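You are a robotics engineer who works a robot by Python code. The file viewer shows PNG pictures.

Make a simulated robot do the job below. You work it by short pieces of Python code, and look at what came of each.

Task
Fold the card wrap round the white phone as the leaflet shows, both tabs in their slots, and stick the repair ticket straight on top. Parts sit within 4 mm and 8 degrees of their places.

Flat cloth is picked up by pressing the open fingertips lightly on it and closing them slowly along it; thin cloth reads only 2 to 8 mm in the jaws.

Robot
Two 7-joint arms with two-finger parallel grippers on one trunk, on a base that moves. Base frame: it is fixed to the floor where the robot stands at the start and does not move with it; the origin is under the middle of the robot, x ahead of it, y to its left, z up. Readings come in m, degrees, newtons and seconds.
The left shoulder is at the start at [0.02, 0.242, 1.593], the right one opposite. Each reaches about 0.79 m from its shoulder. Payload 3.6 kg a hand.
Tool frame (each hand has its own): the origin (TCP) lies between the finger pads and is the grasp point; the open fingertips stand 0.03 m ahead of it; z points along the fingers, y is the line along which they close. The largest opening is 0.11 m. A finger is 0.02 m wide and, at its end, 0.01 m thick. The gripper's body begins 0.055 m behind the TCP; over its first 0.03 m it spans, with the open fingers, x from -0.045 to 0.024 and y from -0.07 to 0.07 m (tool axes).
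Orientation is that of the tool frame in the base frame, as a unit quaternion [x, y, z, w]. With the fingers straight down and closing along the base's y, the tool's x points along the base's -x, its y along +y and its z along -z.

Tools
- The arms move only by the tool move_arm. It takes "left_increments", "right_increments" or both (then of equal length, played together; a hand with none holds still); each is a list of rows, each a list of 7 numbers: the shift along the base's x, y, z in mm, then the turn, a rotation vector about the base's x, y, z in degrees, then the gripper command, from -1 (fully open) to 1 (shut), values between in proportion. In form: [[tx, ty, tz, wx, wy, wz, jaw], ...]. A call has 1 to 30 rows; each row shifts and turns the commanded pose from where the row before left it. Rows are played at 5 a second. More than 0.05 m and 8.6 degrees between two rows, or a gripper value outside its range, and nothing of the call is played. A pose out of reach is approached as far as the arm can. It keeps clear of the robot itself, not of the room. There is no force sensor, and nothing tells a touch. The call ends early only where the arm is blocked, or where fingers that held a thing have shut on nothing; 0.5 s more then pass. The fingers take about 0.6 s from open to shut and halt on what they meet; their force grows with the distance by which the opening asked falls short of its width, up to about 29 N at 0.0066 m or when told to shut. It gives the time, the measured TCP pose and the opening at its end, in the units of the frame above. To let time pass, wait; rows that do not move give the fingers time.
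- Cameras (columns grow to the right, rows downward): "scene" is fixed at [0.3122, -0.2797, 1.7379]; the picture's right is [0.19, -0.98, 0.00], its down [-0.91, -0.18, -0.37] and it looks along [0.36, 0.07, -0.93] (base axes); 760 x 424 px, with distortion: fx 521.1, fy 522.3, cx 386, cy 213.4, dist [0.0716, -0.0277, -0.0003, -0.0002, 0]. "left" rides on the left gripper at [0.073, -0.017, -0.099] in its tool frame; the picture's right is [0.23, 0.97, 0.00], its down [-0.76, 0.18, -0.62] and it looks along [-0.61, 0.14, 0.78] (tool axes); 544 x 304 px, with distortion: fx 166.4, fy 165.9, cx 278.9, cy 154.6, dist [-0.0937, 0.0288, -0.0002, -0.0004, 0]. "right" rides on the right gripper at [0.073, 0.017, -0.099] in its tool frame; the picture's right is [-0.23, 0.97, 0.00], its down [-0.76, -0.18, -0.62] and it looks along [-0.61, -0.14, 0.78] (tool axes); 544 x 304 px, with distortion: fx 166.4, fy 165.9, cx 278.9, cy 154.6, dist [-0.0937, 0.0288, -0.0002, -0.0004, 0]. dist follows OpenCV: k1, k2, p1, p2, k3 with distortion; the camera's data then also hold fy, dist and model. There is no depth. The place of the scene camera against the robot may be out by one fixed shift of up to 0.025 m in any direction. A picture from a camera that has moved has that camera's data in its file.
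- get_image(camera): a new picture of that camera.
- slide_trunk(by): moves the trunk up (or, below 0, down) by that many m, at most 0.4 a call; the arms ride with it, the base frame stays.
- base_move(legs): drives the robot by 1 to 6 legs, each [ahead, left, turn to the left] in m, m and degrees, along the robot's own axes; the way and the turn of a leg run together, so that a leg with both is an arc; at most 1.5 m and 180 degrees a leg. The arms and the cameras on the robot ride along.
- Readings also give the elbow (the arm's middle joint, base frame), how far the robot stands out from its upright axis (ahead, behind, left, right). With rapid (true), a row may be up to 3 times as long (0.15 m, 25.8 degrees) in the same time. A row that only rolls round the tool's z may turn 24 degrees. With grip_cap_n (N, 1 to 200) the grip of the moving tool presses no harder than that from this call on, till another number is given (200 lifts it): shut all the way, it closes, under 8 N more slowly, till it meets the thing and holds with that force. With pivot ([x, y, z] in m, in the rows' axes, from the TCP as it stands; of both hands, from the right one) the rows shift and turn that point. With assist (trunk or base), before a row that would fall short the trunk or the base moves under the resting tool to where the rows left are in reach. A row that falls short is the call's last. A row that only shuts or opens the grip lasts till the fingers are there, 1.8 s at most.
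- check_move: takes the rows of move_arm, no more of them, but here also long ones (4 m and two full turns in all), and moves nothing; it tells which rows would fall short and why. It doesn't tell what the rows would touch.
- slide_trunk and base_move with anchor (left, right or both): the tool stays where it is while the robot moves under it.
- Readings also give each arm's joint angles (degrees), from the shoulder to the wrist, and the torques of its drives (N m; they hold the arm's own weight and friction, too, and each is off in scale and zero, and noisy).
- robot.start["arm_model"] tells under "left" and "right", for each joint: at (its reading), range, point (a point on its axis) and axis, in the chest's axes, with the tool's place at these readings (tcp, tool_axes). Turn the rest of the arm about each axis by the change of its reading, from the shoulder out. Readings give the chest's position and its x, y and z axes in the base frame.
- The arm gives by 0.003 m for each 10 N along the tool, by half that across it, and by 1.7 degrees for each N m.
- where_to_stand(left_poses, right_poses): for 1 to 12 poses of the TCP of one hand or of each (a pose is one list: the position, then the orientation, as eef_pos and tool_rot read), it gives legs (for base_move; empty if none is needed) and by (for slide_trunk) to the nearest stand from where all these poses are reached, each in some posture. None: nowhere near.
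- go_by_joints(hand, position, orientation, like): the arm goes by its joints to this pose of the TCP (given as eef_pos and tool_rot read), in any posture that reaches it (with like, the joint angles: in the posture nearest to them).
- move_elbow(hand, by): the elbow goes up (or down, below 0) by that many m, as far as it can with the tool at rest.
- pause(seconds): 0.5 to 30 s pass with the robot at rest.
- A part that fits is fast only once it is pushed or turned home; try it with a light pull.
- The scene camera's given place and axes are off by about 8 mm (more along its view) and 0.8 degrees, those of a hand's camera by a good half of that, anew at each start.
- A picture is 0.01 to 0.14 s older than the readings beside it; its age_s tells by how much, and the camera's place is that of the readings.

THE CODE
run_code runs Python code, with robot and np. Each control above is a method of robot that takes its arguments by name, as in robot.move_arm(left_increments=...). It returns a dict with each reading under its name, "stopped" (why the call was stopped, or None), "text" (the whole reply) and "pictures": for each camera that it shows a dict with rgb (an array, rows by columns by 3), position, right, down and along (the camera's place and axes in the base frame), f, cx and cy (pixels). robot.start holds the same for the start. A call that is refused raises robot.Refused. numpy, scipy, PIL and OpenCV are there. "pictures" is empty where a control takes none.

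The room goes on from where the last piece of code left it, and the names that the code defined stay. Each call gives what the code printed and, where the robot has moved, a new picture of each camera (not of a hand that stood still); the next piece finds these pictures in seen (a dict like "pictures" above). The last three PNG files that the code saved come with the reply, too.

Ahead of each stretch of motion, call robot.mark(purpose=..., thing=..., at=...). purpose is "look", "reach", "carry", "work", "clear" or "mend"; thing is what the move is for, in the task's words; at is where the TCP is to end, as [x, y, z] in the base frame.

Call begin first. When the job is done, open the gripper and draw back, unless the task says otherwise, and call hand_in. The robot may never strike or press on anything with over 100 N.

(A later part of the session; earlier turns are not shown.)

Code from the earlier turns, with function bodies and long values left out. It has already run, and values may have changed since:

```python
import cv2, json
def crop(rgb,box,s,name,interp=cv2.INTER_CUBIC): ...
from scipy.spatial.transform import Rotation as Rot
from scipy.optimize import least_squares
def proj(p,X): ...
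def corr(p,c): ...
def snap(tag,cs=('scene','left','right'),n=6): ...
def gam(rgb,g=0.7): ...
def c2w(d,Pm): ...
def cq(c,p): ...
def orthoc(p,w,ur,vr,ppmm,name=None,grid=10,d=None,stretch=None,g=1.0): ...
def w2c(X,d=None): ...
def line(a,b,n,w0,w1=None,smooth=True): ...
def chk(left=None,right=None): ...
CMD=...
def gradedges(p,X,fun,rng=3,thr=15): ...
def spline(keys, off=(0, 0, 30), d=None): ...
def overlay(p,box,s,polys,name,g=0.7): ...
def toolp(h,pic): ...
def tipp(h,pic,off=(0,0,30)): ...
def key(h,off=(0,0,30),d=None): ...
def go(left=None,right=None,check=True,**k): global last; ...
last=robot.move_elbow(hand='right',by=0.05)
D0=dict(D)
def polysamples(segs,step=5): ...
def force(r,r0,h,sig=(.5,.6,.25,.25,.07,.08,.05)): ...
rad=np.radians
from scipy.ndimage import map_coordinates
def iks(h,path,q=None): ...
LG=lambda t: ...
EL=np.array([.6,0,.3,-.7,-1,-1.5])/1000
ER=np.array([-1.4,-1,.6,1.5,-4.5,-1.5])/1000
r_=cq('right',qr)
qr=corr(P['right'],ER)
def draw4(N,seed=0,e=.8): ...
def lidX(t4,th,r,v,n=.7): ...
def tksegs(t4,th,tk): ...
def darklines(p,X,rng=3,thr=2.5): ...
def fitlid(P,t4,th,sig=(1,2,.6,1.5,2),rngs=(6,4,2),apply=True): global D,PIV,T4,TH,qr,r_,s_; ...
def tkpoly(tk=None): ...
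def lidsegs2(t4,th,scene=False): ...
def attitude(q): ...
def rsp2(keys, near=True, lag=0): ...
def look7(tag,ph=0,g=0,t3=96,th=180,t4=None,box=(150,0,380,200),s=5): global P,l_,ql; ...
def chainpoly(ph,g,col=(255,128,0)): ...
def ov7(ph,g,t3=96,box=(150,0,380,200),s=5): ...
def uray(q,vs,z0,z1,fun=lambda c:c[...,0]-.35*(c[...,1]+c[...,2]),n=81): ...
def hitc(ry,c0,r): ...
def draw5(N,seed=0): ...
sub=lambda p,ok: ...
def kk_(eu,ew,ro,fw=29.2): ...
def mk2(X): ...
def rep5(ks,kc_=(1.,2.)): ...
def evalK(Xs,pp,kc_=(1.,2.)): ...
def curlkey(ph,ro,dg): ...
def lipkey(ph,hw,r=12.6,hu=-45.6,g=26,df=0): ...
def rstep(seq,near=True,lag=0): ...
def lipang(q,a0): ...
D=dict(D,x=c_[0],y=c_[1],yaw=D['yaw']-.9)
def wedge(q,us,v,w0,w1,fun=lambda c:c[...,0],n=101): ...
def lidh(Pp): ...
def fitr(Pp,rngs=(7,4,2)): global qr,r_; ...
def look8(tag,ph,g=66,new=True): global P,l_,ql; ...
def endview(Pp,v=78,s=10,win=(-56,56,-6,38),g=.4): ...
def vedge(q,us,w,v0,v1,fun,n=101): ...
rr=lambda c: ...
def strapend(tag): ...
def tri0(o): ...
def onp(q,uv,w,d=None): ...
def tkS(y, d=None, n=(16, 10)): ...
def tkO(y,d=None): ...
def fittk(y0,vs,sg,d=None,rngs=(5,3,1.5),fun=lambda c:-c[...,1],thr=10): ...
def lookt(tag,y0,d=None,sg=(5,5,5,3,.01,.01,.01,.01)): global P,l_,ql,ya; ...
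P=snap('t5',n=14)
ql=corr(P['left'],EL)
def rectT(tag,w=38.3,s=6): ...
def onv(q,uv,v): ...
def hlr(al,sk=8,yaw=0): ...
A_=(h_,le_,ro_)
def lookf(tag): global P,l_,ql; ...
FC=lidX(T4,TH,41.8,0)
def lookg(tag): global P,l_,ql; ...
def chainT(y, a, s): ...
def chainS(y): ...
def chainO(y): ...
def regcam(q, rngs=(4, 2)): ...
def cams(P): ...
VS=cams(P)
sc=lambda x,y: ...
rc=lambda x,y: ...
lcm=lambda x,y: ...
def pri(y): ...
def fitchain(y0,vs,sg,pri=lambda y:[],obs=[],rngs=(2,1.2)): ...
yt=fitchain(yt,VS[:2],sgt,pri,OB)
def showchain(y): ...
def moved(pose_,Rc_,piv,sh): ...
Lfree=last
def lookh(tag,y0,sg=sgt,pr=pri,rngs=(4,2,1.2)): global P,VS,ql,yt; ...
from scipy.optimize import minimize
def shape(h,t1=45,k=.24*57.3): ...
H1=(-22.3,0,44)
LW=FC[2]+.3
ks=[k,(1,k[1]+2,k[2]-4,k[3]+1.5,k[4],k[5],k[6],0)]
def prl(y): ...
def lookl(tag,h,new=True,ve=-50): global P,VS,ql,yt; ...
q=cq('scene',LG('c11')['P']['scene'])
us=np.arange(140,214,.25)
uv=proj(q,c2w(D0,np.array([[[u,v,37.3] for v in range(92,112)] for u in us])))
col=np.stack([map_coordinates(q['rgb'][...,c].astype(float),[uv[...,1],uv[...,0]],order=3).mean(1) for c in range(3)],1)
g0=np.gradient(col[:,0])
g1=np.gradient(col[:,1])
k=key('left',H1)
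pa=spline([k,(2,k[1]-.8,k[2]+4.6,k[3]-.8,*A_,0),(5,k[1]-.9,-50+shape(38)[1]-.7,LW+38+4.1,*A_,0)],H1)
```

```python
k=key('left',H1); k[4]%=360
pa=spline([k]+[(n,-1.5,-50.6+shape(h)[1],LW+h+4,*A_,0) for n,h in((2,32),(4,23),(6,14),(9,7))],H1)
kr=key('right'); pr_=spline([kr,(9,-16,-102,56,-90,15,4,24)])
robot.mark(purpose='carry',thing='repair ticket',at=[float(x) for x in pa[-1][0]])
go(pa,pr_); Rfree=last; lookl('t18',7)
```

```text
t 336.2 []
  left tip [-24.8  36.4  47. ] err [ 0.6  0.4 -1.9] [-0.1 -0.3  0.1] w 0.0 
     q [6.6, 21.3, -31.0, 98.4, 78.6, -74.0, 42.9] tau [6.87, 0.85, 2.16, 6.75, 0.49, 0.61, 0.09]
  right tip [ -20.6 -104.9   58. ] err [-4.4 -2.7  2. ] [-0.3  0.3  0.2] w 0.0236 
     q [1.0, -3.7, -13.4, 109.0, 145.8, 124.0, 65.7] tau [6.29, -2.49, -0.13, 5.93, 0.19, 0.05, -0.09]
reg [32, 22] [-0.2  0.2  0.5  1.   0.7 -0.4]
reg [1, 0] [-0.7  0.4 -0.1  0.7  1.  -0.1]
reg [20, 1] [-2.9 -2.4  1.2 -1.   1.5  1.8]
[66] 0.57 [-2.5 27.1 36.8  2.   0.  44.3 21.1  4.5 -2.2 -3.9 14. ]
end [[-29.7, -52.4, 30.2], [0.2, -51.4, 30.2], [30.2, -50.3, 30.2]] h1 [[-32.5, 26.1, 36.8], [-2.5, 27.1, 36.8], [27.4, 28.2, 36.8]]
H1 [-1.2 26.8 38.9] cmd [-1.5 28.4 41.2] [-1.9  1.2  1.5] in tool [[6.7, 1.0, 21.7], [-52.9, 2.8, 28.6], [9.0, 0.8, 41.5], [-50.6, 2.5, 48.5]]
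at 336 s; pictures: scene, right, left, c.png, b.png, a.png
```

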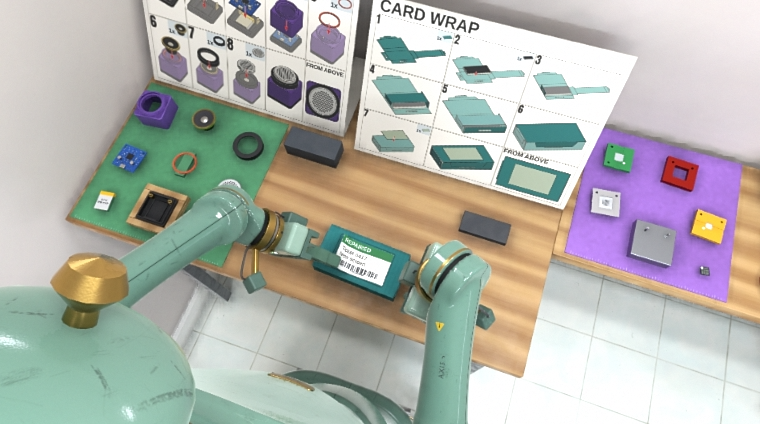

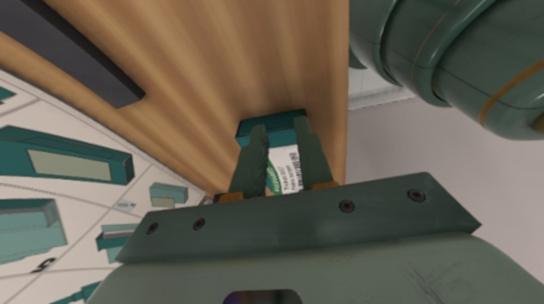

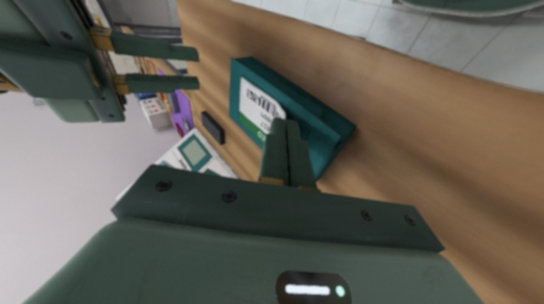

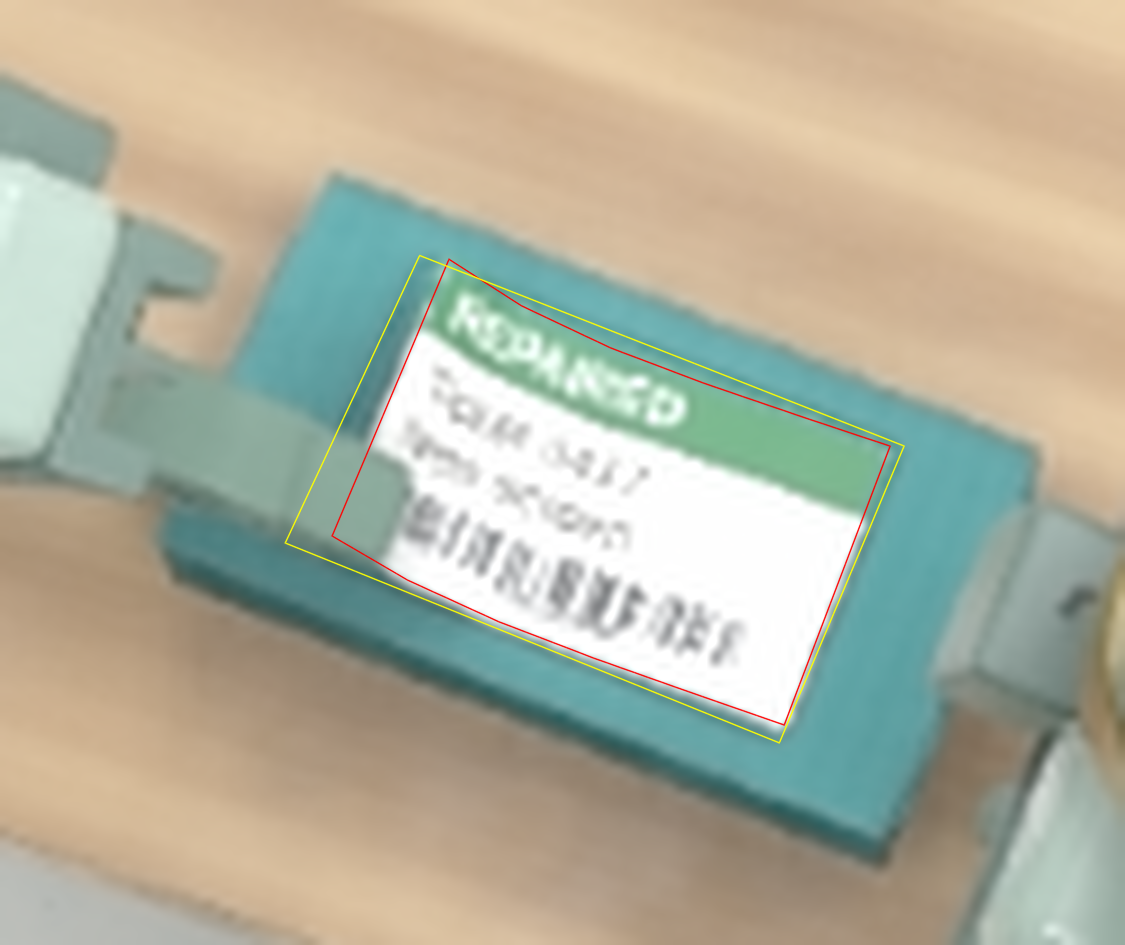

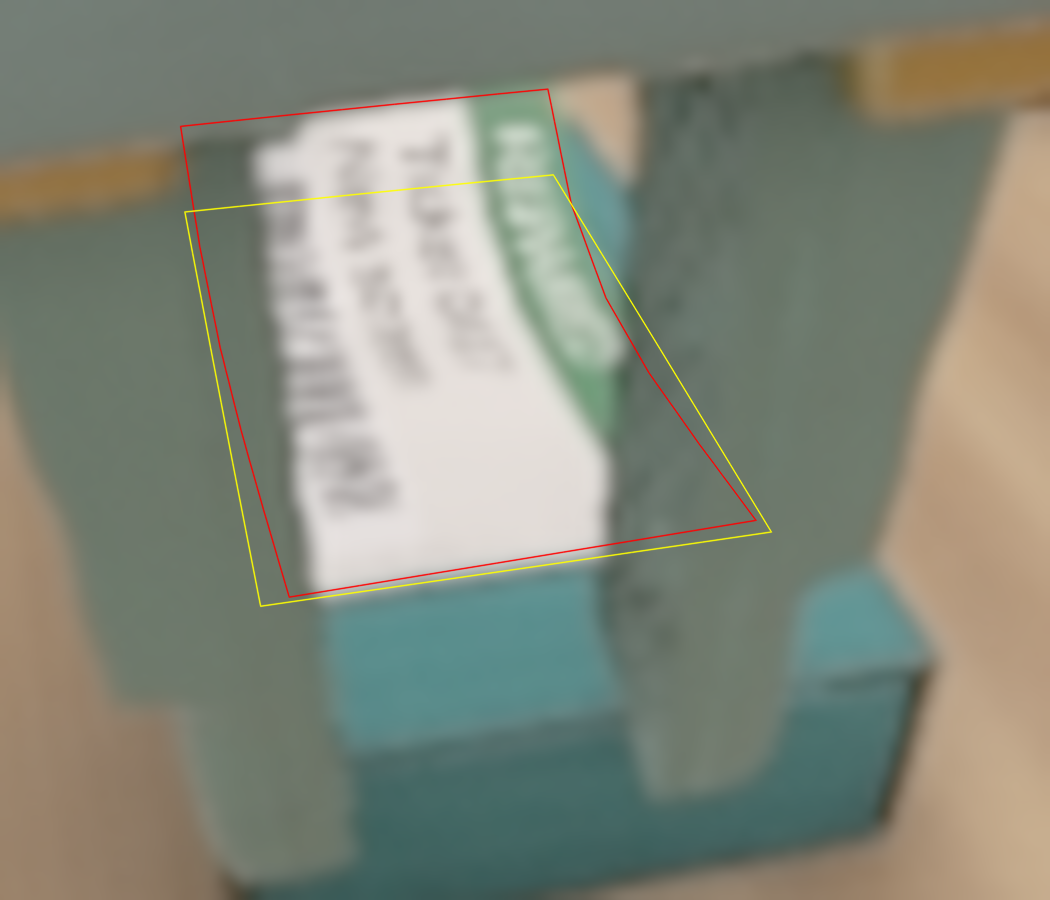

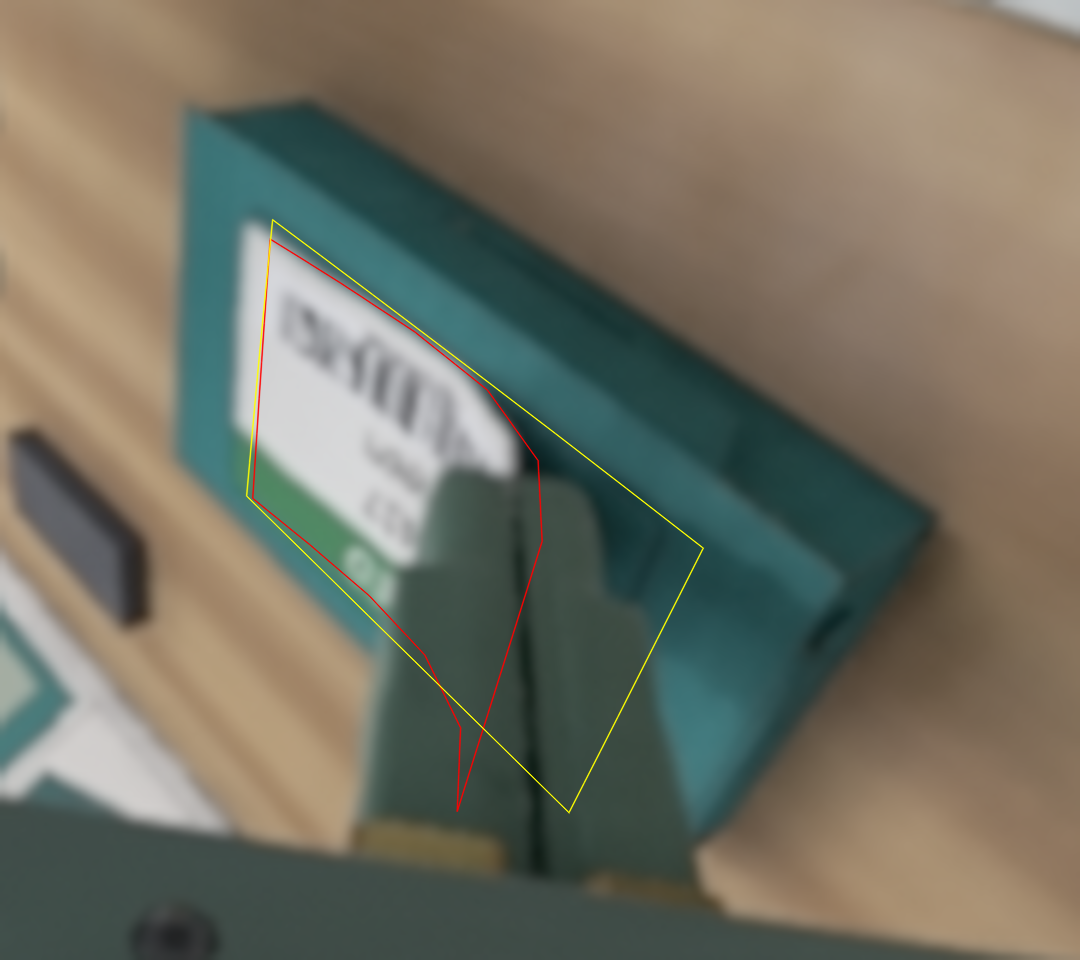

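```python
tgt=moved(CMD['left'],Rot.from_euler('z',-1.5,degrees=True).as_matrix(),[-1,0,30],[.5,1.3,0]); pa=line(CMD['left'],tgt,3,0); pa+=[pa[-1]]*3
kr=key('right'); pr_=spline([kr,(4,-3,-42,48,-90,3,1,24),(6,0,-30,38,-90,0,0,24)])
robot.mark(purpose='reach',thing='repair ticket: press it on',at=[float(x) for x in pr_[-1][0]])
go(pa,pr_); Rfree=last
P=snap('t19',n=8); fitr(P); print('tip',tipp('right',qr).round(1),attitude(qr))
def tkfit_r():
    y0=np.r_[FC[0],0,LW,0,60,100,0,0]; y=y0.copy()
    def X(y):
        S=polysamples([([-30,-50,0],[-30,10,0],[-1,0,0],14),([-30,-50,0],[14,-50,0],[0,-1,0],12),([14.5,-50,0],[14.5,10,0],[1,0,0],14)]); return c2w(D,S@Rot.from_euler('z',y[2],degrees=True).as_matrix().T+[y[0],y[1],LW])
    y=np.array([FC[0],0,0.])
    for rng in(4,2):
        m=gradedges(r_,X(y),lambda c:-c[...,0],rng,25); y=least_squares(lambda z:((proj(r_,X(z)[m[:,0].astype(int),0])-m[:,1:3])*m[:,3:5]).sum(1)+.3,y,loss='cauchy',f_scale=.4).x
    print('ticket vs frame',len(m),(y-[FC[0],0,0]).round(1)); return y
y=tkfit_r(); overlay(r_,(170,40,380,200),6,[(X,(255,255,0)) for X,_ in tkpoly()]+tkO(np.r_[y[0],y[1],LW,y[2],60,100,0,0],D),'b.png',.6)
crop(gam(P['left']['rgb'],.6),(170,30,380,200),6,'a.png',cv2.INTER_LANCZOS4)
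```

```text
t 337.7 []
  left tip [-23.8  37.1  45.7] err [-0.  -0.9 -3.1] [ 0.2 -0.4  0.4] w 0.0 
     q [7.3, 21.6, -31.2, 97.8, 80.0, -74.7, 42.0] tau [7.53, 1.48, 2.33, 6.62, 0.59, 0.41, 0.08]
  right tip [ -3.7 -31.5  41.5] err [-3.6 -1.4  3.5] [-0.2  0.1  0. ] w 0.0236 
     q [16.7, -6.4, -34.2, 87.5, 136.3, 128.6, 82.4] tau [9.39, -4.81, 0.26, 5.81, -0.05, 0.16, -0.05]
right fit [26, 4] 1.1 [-2.3 -0.4 14.6  1.8 -4.8 12.7]
tip [  0.4 -25.5  28.7] [-89.3  -0.1   0.2]
ticket vs frame 18 [-1.5  1.   1.2]
at 338 s; pictures: scene, right, b.png, a.png
```

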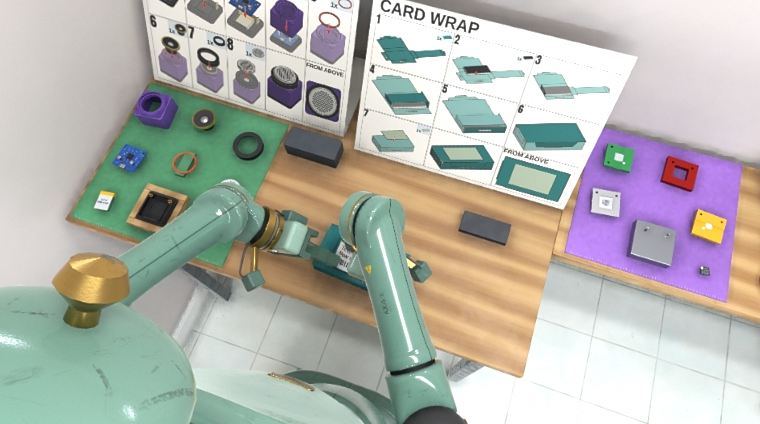

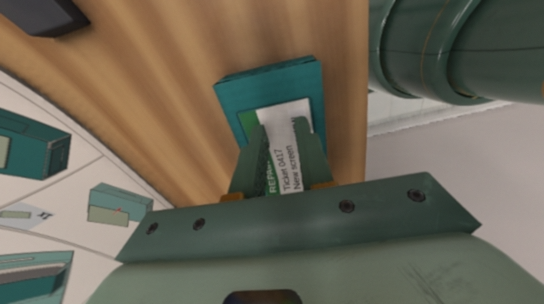

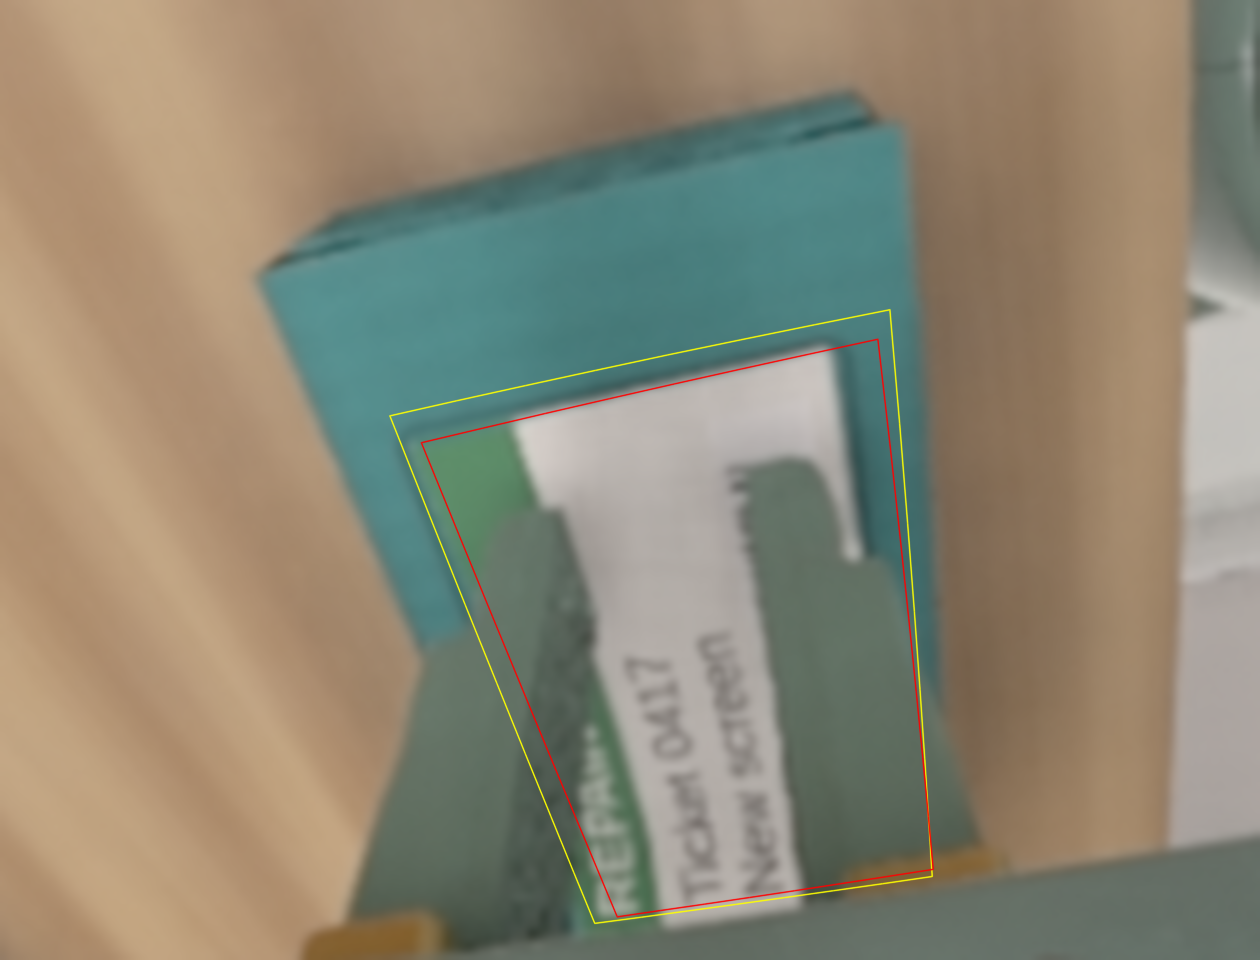

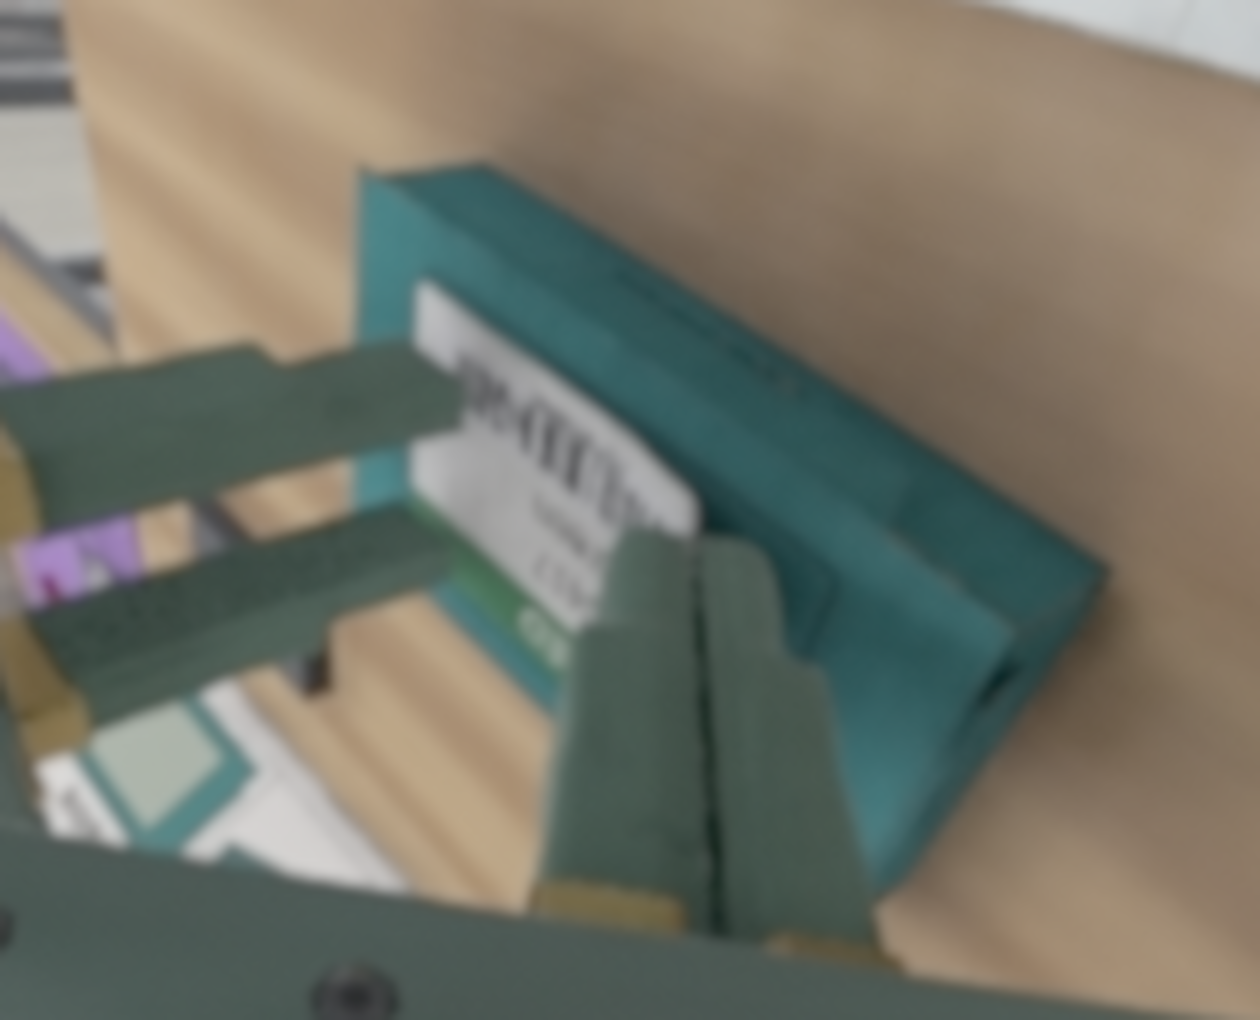

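```python
def uedge(q,vs,w,u0,u1,fun,n=101):
    us=np.linspace(u0,u1,n); uv=proj(q,c2w(D,np.array([[[u,v,w] for v in vs] for u in us])))
    col=np.stack([map_coordinates(q['rgb'][...,c].astype(float),[uv[...,1],uv[...,0]],order=3).mean(1) for c in range(3)],1)
    g=abs(np.gradient(fun(col))); k=g[3:-3].argmax()+3; sl=slice(max(0,k-18),k+19); wg=np.maximum(g[sl]-.5*g[k],0); return round((us[sl]*wg).sum()/wg.sum(),2)
def tkr(P):
    global qr,r_
    qr=corr(P['right'],ER); r_=cq('right',qr); gg=lambda c:c[...,1]
    print('tip',tipp('right',qr).round(1),'lid u',uedge(r_,np.arange(-58,-46),30,-50,-36,rr),uedge(r_,np.arange(-58,-46),30,35,49,rr),'ticket u',uedge(r_,np.arange(-49,-42),30.2,-36,-24,rr),uedge(r_,np.arange(-49,-42),30.2,8,20,rr),uedge(r_,np.arange(-49,-42),30.2,24,36,lambda c:c[...,1]-c[...,2]),'lid v',vedge(r_,np.arange(-38,-31),30,-81,-72,gg),'ticket v',vedge(r_,np.arange(-27,-20),30.2,-56,-44,rr),vedge(r_,np.arange(4,11),30.2,-56,-44,rr))
    orthoc(r_,30.1,(-55,55),(-90,60),8,'b.png',grid=10,g=.6)
tkr(P)
```

```text
tip [ -2.9 -34.2  39.3] lid u -42.42 42.25 ticket u -30.04 14.97 30.37 lid v -80.11 ticket v -54.13 -53.88
at 338 s; pictures: b.png
```

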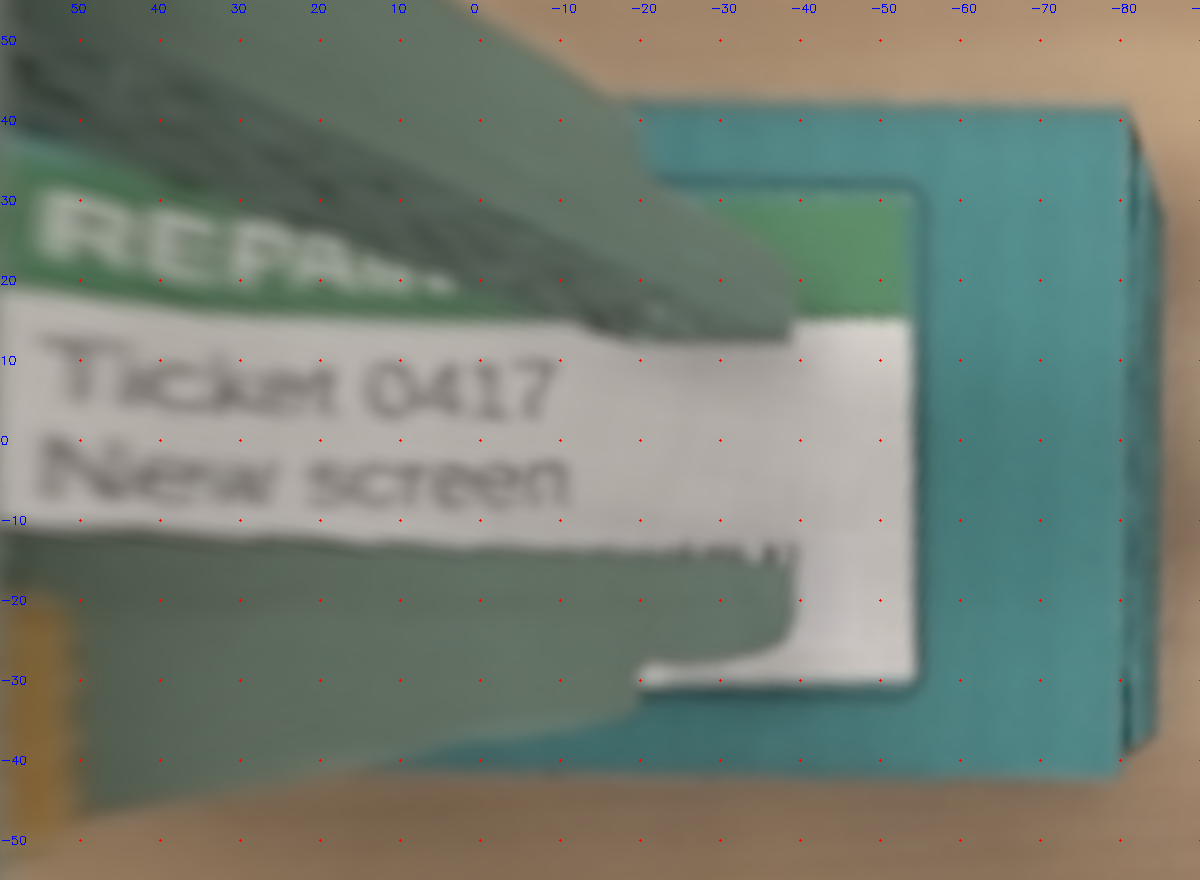

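```python
kr=key('right'); pr_=spline([kr,(2,2.6,-28.3,32,-90,0,0,24),(5,2.6,-28.3,23.5,-90,0,0,24)])
k=key('left'); k[4]%=360; pa=spline([k,(2,*k[1:]),(5,k[1],k[2]-1.5,k[3]+3.5,*k[4:])])
robot.mark(purpose='work',thing='repair ticket: press it on',at=[float(x) for x in pr_[-1][0]])
go(pa,pr_); print('FR',force(last,Rfree,'right')[0])
k=key('left'); k[4]%=360
pa=spline([k,(1,*k[1:7],14),(2,k[1],k[2]+.5,k[3]+1,*k[4:7],14),(5,k[1]-3,k[2]+17,k[3]+15,*k[4:7],16),(9,-28,105,95,185,5,40,60),(13,-32,150,110,184,4,35,100)])
robot.mark(purpose='clear',thing='repair ticket',at=[float(x) for x in pa[-1][0]])
go(pa,None); print('FR',force(last,Rfree,'right')[0])
P=snap('t20',n=8); tkr(P)
crop(gam(P['left']['rgb'],.6),(170,30,380,200),6,'a.png',cv2.INTER_LANCZOS4); crop(gam(P['scene']['rgb'],.6),(295,205,420,310),9,'c.png',cv2.INTER_LANCZOS4)
```

```text
t 339.2 []
  left tip [-23.5  37.9  51.2] err [ 0.3  1.5 -1.2] [-0.2 -0.4  0.3] w 0.0 
     q [7.4, 21.7, -31.2, 98.1, 80.4, -74.8, 42.0] tau [6.9, 1.46, 2.1, 5.89, 0.74, 0.0, 0.01]
  right tip [  0.4 -29.3  30.6] err [-2.3 -1.   7.1] [-0.  -0.2  0.1] w 0.0236 
     q [18.0, -5.7, -35.5, 84.6, 140.7, 124.3, 86.4] tau [4.8, -2.02, 0.16, 2.09, -0.02, -0.31, -0.06]
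FR [  2.5   2.1 -15.8]
t 342.5 []
  left tip [-33.  151.3 109.6] err [-1.1  1.4 -0.5] [-0.1 -0.1 -0. ] w 0.1001 
     q [9.5, 40.5, -27.2, 112.4, 91.2, -86.8, 56.9] tau [7.8, 5.51, 3.84, 5.34, 0.48, 0.42, 0.08]
FR [  0.7  -0.2 -14.1]
tip [ -0.7 -29.   28.6] lid u -43.87 39.49 ticket u -32.15 12.12 27.38 lid v -77.06 ticket v -50.94 -50.68
at 342 s; pictures: scene, right, left, b.png, a.png, c.png
```

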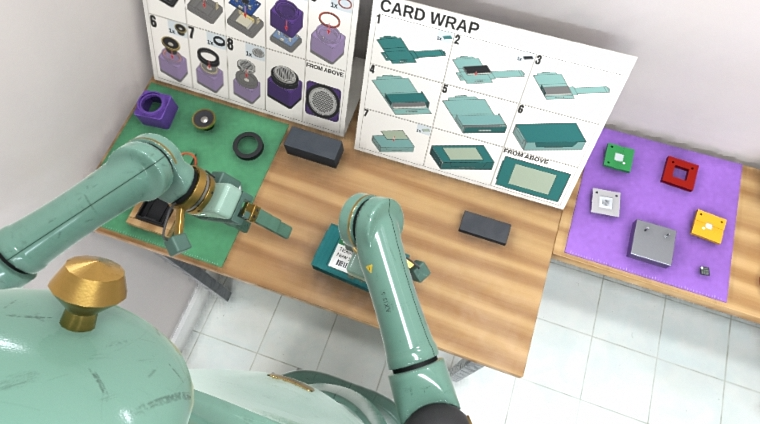

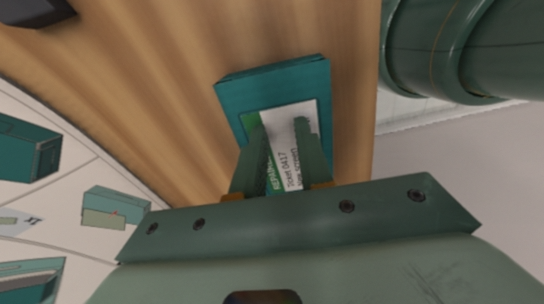

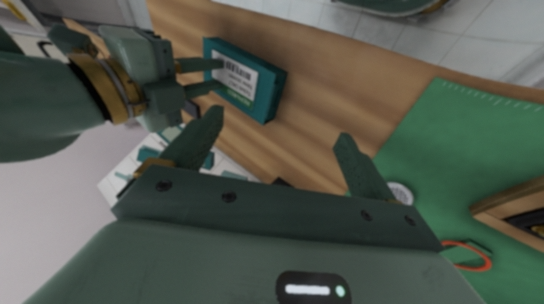

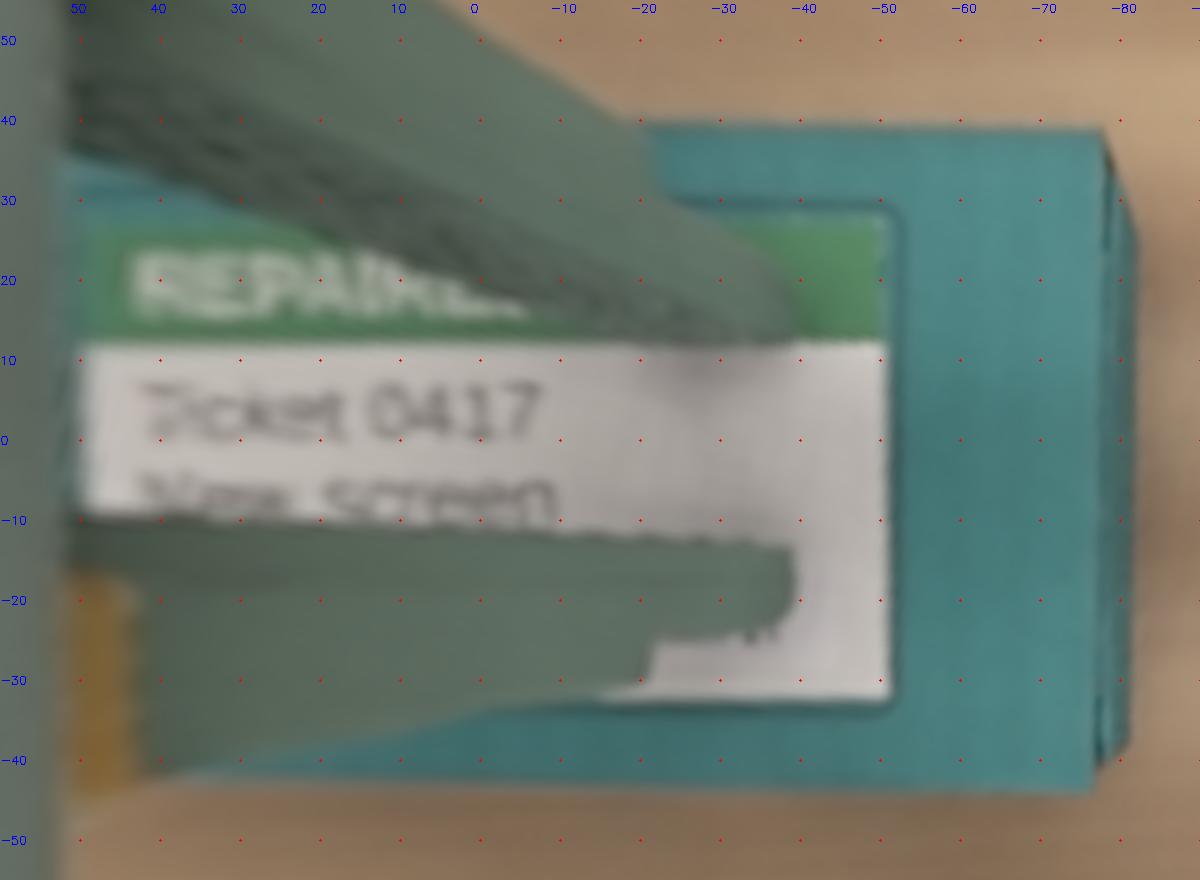

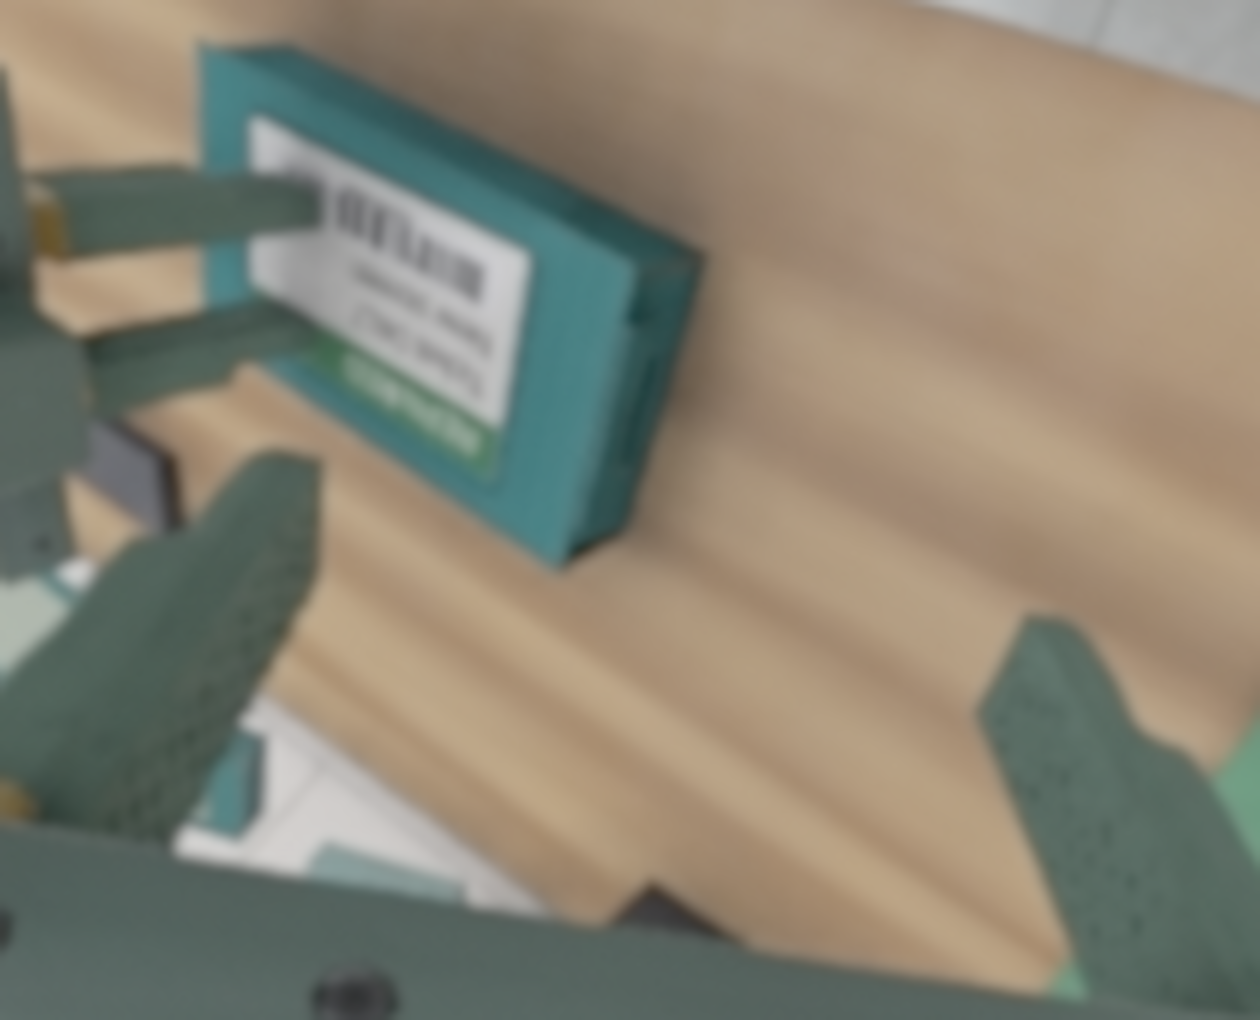

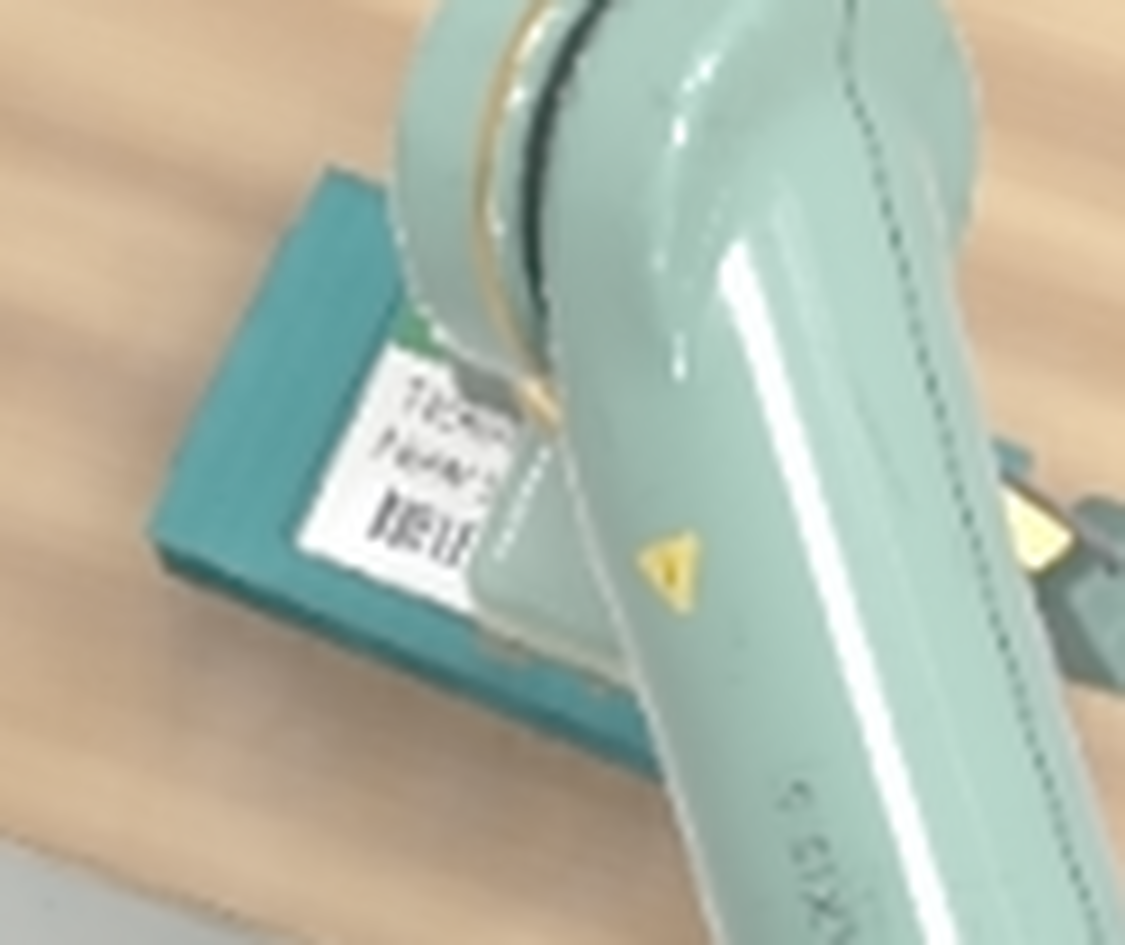

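```python
kr=key('right'); O_=(-90,0,0,24)
pr_=spline([kr,(2,2.2,-28,34,*O_),(3,1.8,-20,37.5,*O_),(4,1.4,-5,37.5,*O_),(5,1.2,.5,34,*O_),(8,1.2,.5,24,*O_),(10,1.2,.5,24,*O_),(12,1.2,.8,34,*O_),(13,1.2,9,37.5,*O_),(14,1.2,25,37.5,*O_),(15,1.2,31,34,*O_),(18,1.2,31,23.5,*O_),(19,1.2,31,23.5,*O_)])
robot.mark(purpose='work',thing='repair ticket: press it on',at=[float(x) for x in pr_[-1][0]])
go(None,pr_); print('FR',force(last,Rfree,'right')[0])
P=snap('t21',n=8); tkr(P)
crop(gam(P['left']['rgb'],.6),(190,25,310,135),9,'a.png',cv2.INTER_LANCZOS4)
```

```text
t 346.3 []
  right tip [-2.7 30.6 32. ] err [-4.  -0.4  8.5] [-0.  -0.2  0. ] w 0.0229 
     q [25.7, -8.9, -46.1, 74.2, 150.3, 118.3, 100.4] tau [7.0, -3.33, 0.62, 2.64, -0.18, -0.41, -0.05]
FR [  2.8   2.1 -12.3]
tip [-0.5 27.9 29.9] lid u -49.09 42.25 ticket u -30.01 14.5 29.98 lid v nan ticket v -51.97 -51.76
at 346 s; pictures: scene, right, b.png, a.png
```

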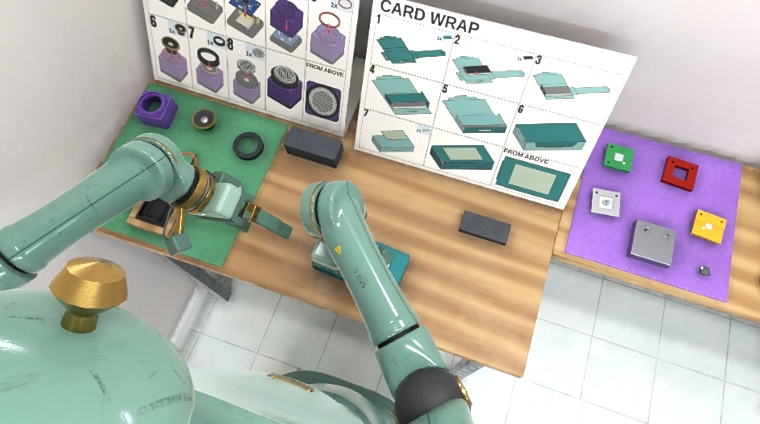

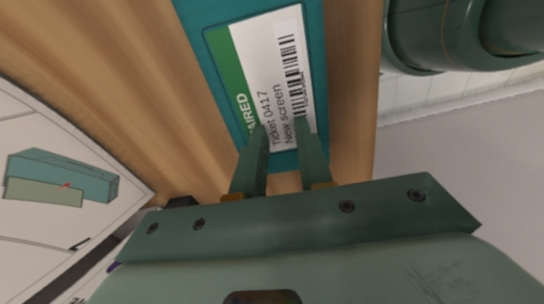

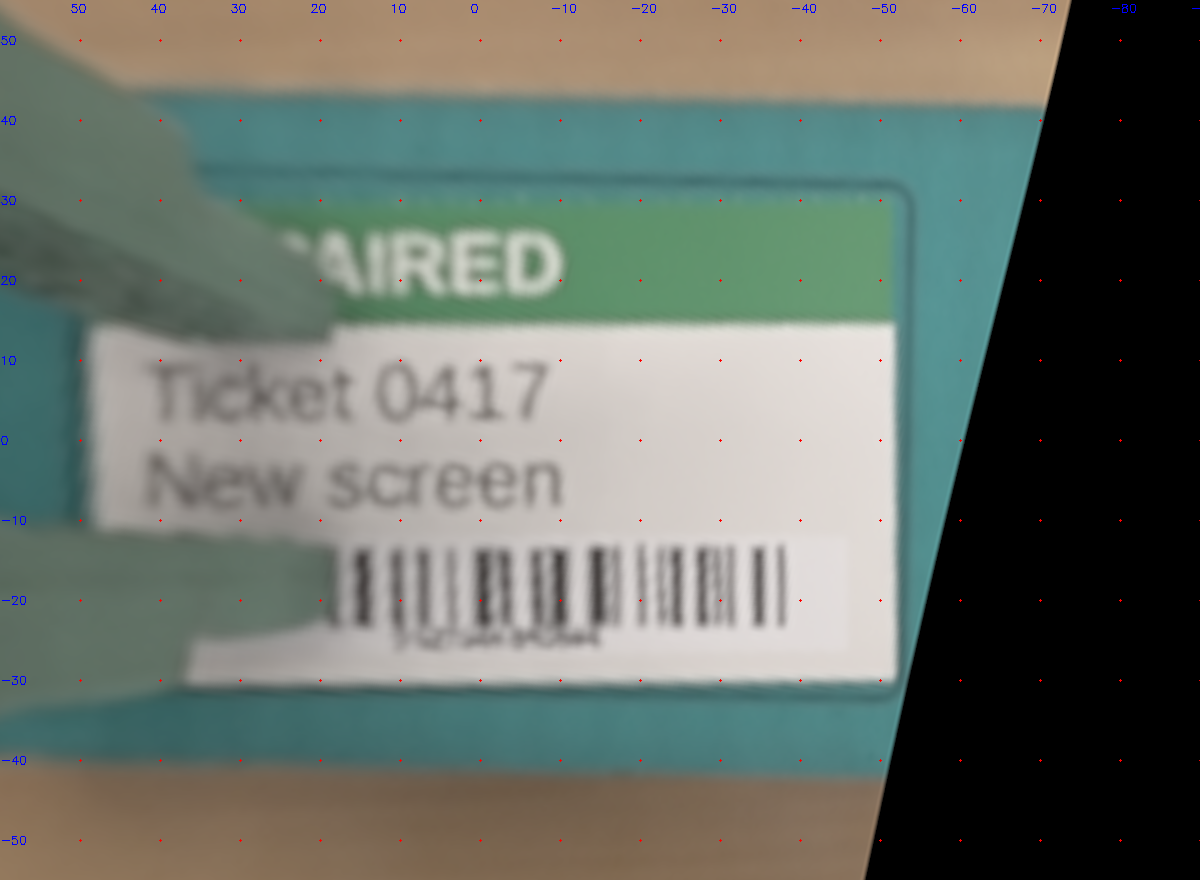

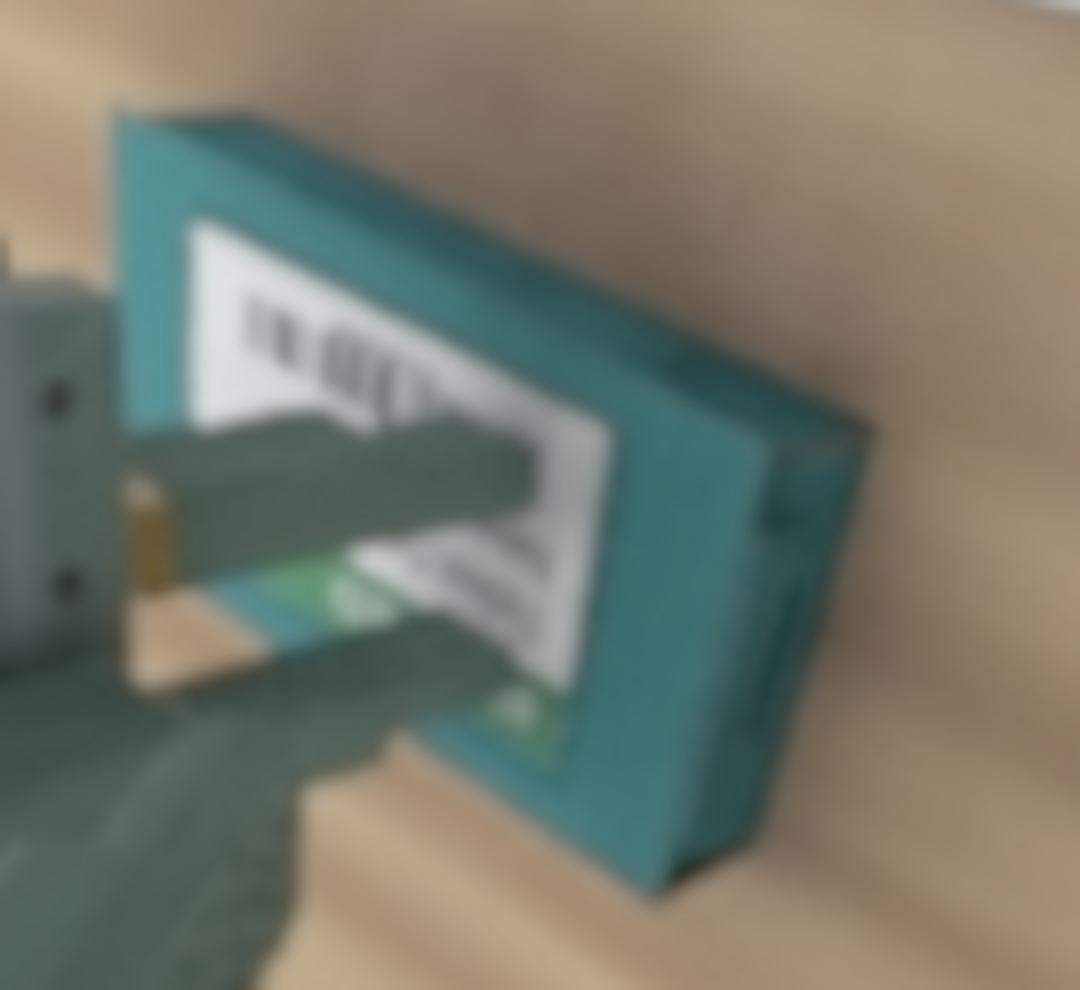

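```python
kr=key('right')
pr_=spline([kr,(2,1,31,35,-90,0,0,24),(4,-6,22,58,-90,1,3,34),(9,-52,-55,85,-92,9,17,80),(14,-90,-125,88,-95,16,28,104)])
chk(None,pr_); iks('right',pr_[3::5])
robot.mark(purpose='clear',thing='repair ticket',at=[float(x) for x in pr_[-1][0]])
go(None,pr_)
P=snap('end',n=14)
crop(gam(P['left']['rgb'],.45),(195,28,300,135),9,'a.png',cv2.INTER_LANCZOS4); crop(gam(P['scene']['rgb'],.6),(295,205,420,310),9,'c.png',cv2.INTER_LANCZOS4)
uv=proj(cq('right',P['right']),c2w(D,[0,-15,15])).astype(int); crop(gam(P['right']['rgb'][uv[1]-45:uv[1]+45,uv[0]-60:uv[0]+60][::-1,::-1],.45),(0,0,120,90),10,'b.png',cv2.INTER_LANCZOS4)
```

```text
every row is in reach
[ 25.  -5. -48.  84. 148. 124. 100.] 0.0 elbow [-193. -209.  244.] wrist [-17.  18. 278.]
[  6.  12. -47. 118. 144. 116. 107.] 0.0 elbow [-284. -310.  215.] wrist [-117.  -86.  293.]
[-16.  24. -38. 133. 147.  88. 122.] 0.0 elbow [-391. -382.  239.] wrist [-198. -169.  275.]
t 349.6 []
  right tip [ -91.4 -127.2   91.7] err [-1.4 -2.2  3.7] [-0.1 -0.   0.3] w 0.1043 
     q [-18.6, 22.1, -35.2, 134.0, 146.4, 88.2, 118.1] tau [0.89, 0.77, 0.35, 5.82, -0.35, -0.27, -0.07]
at 350 s; pictures: scene, right, a.png, c.png, b.png
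```

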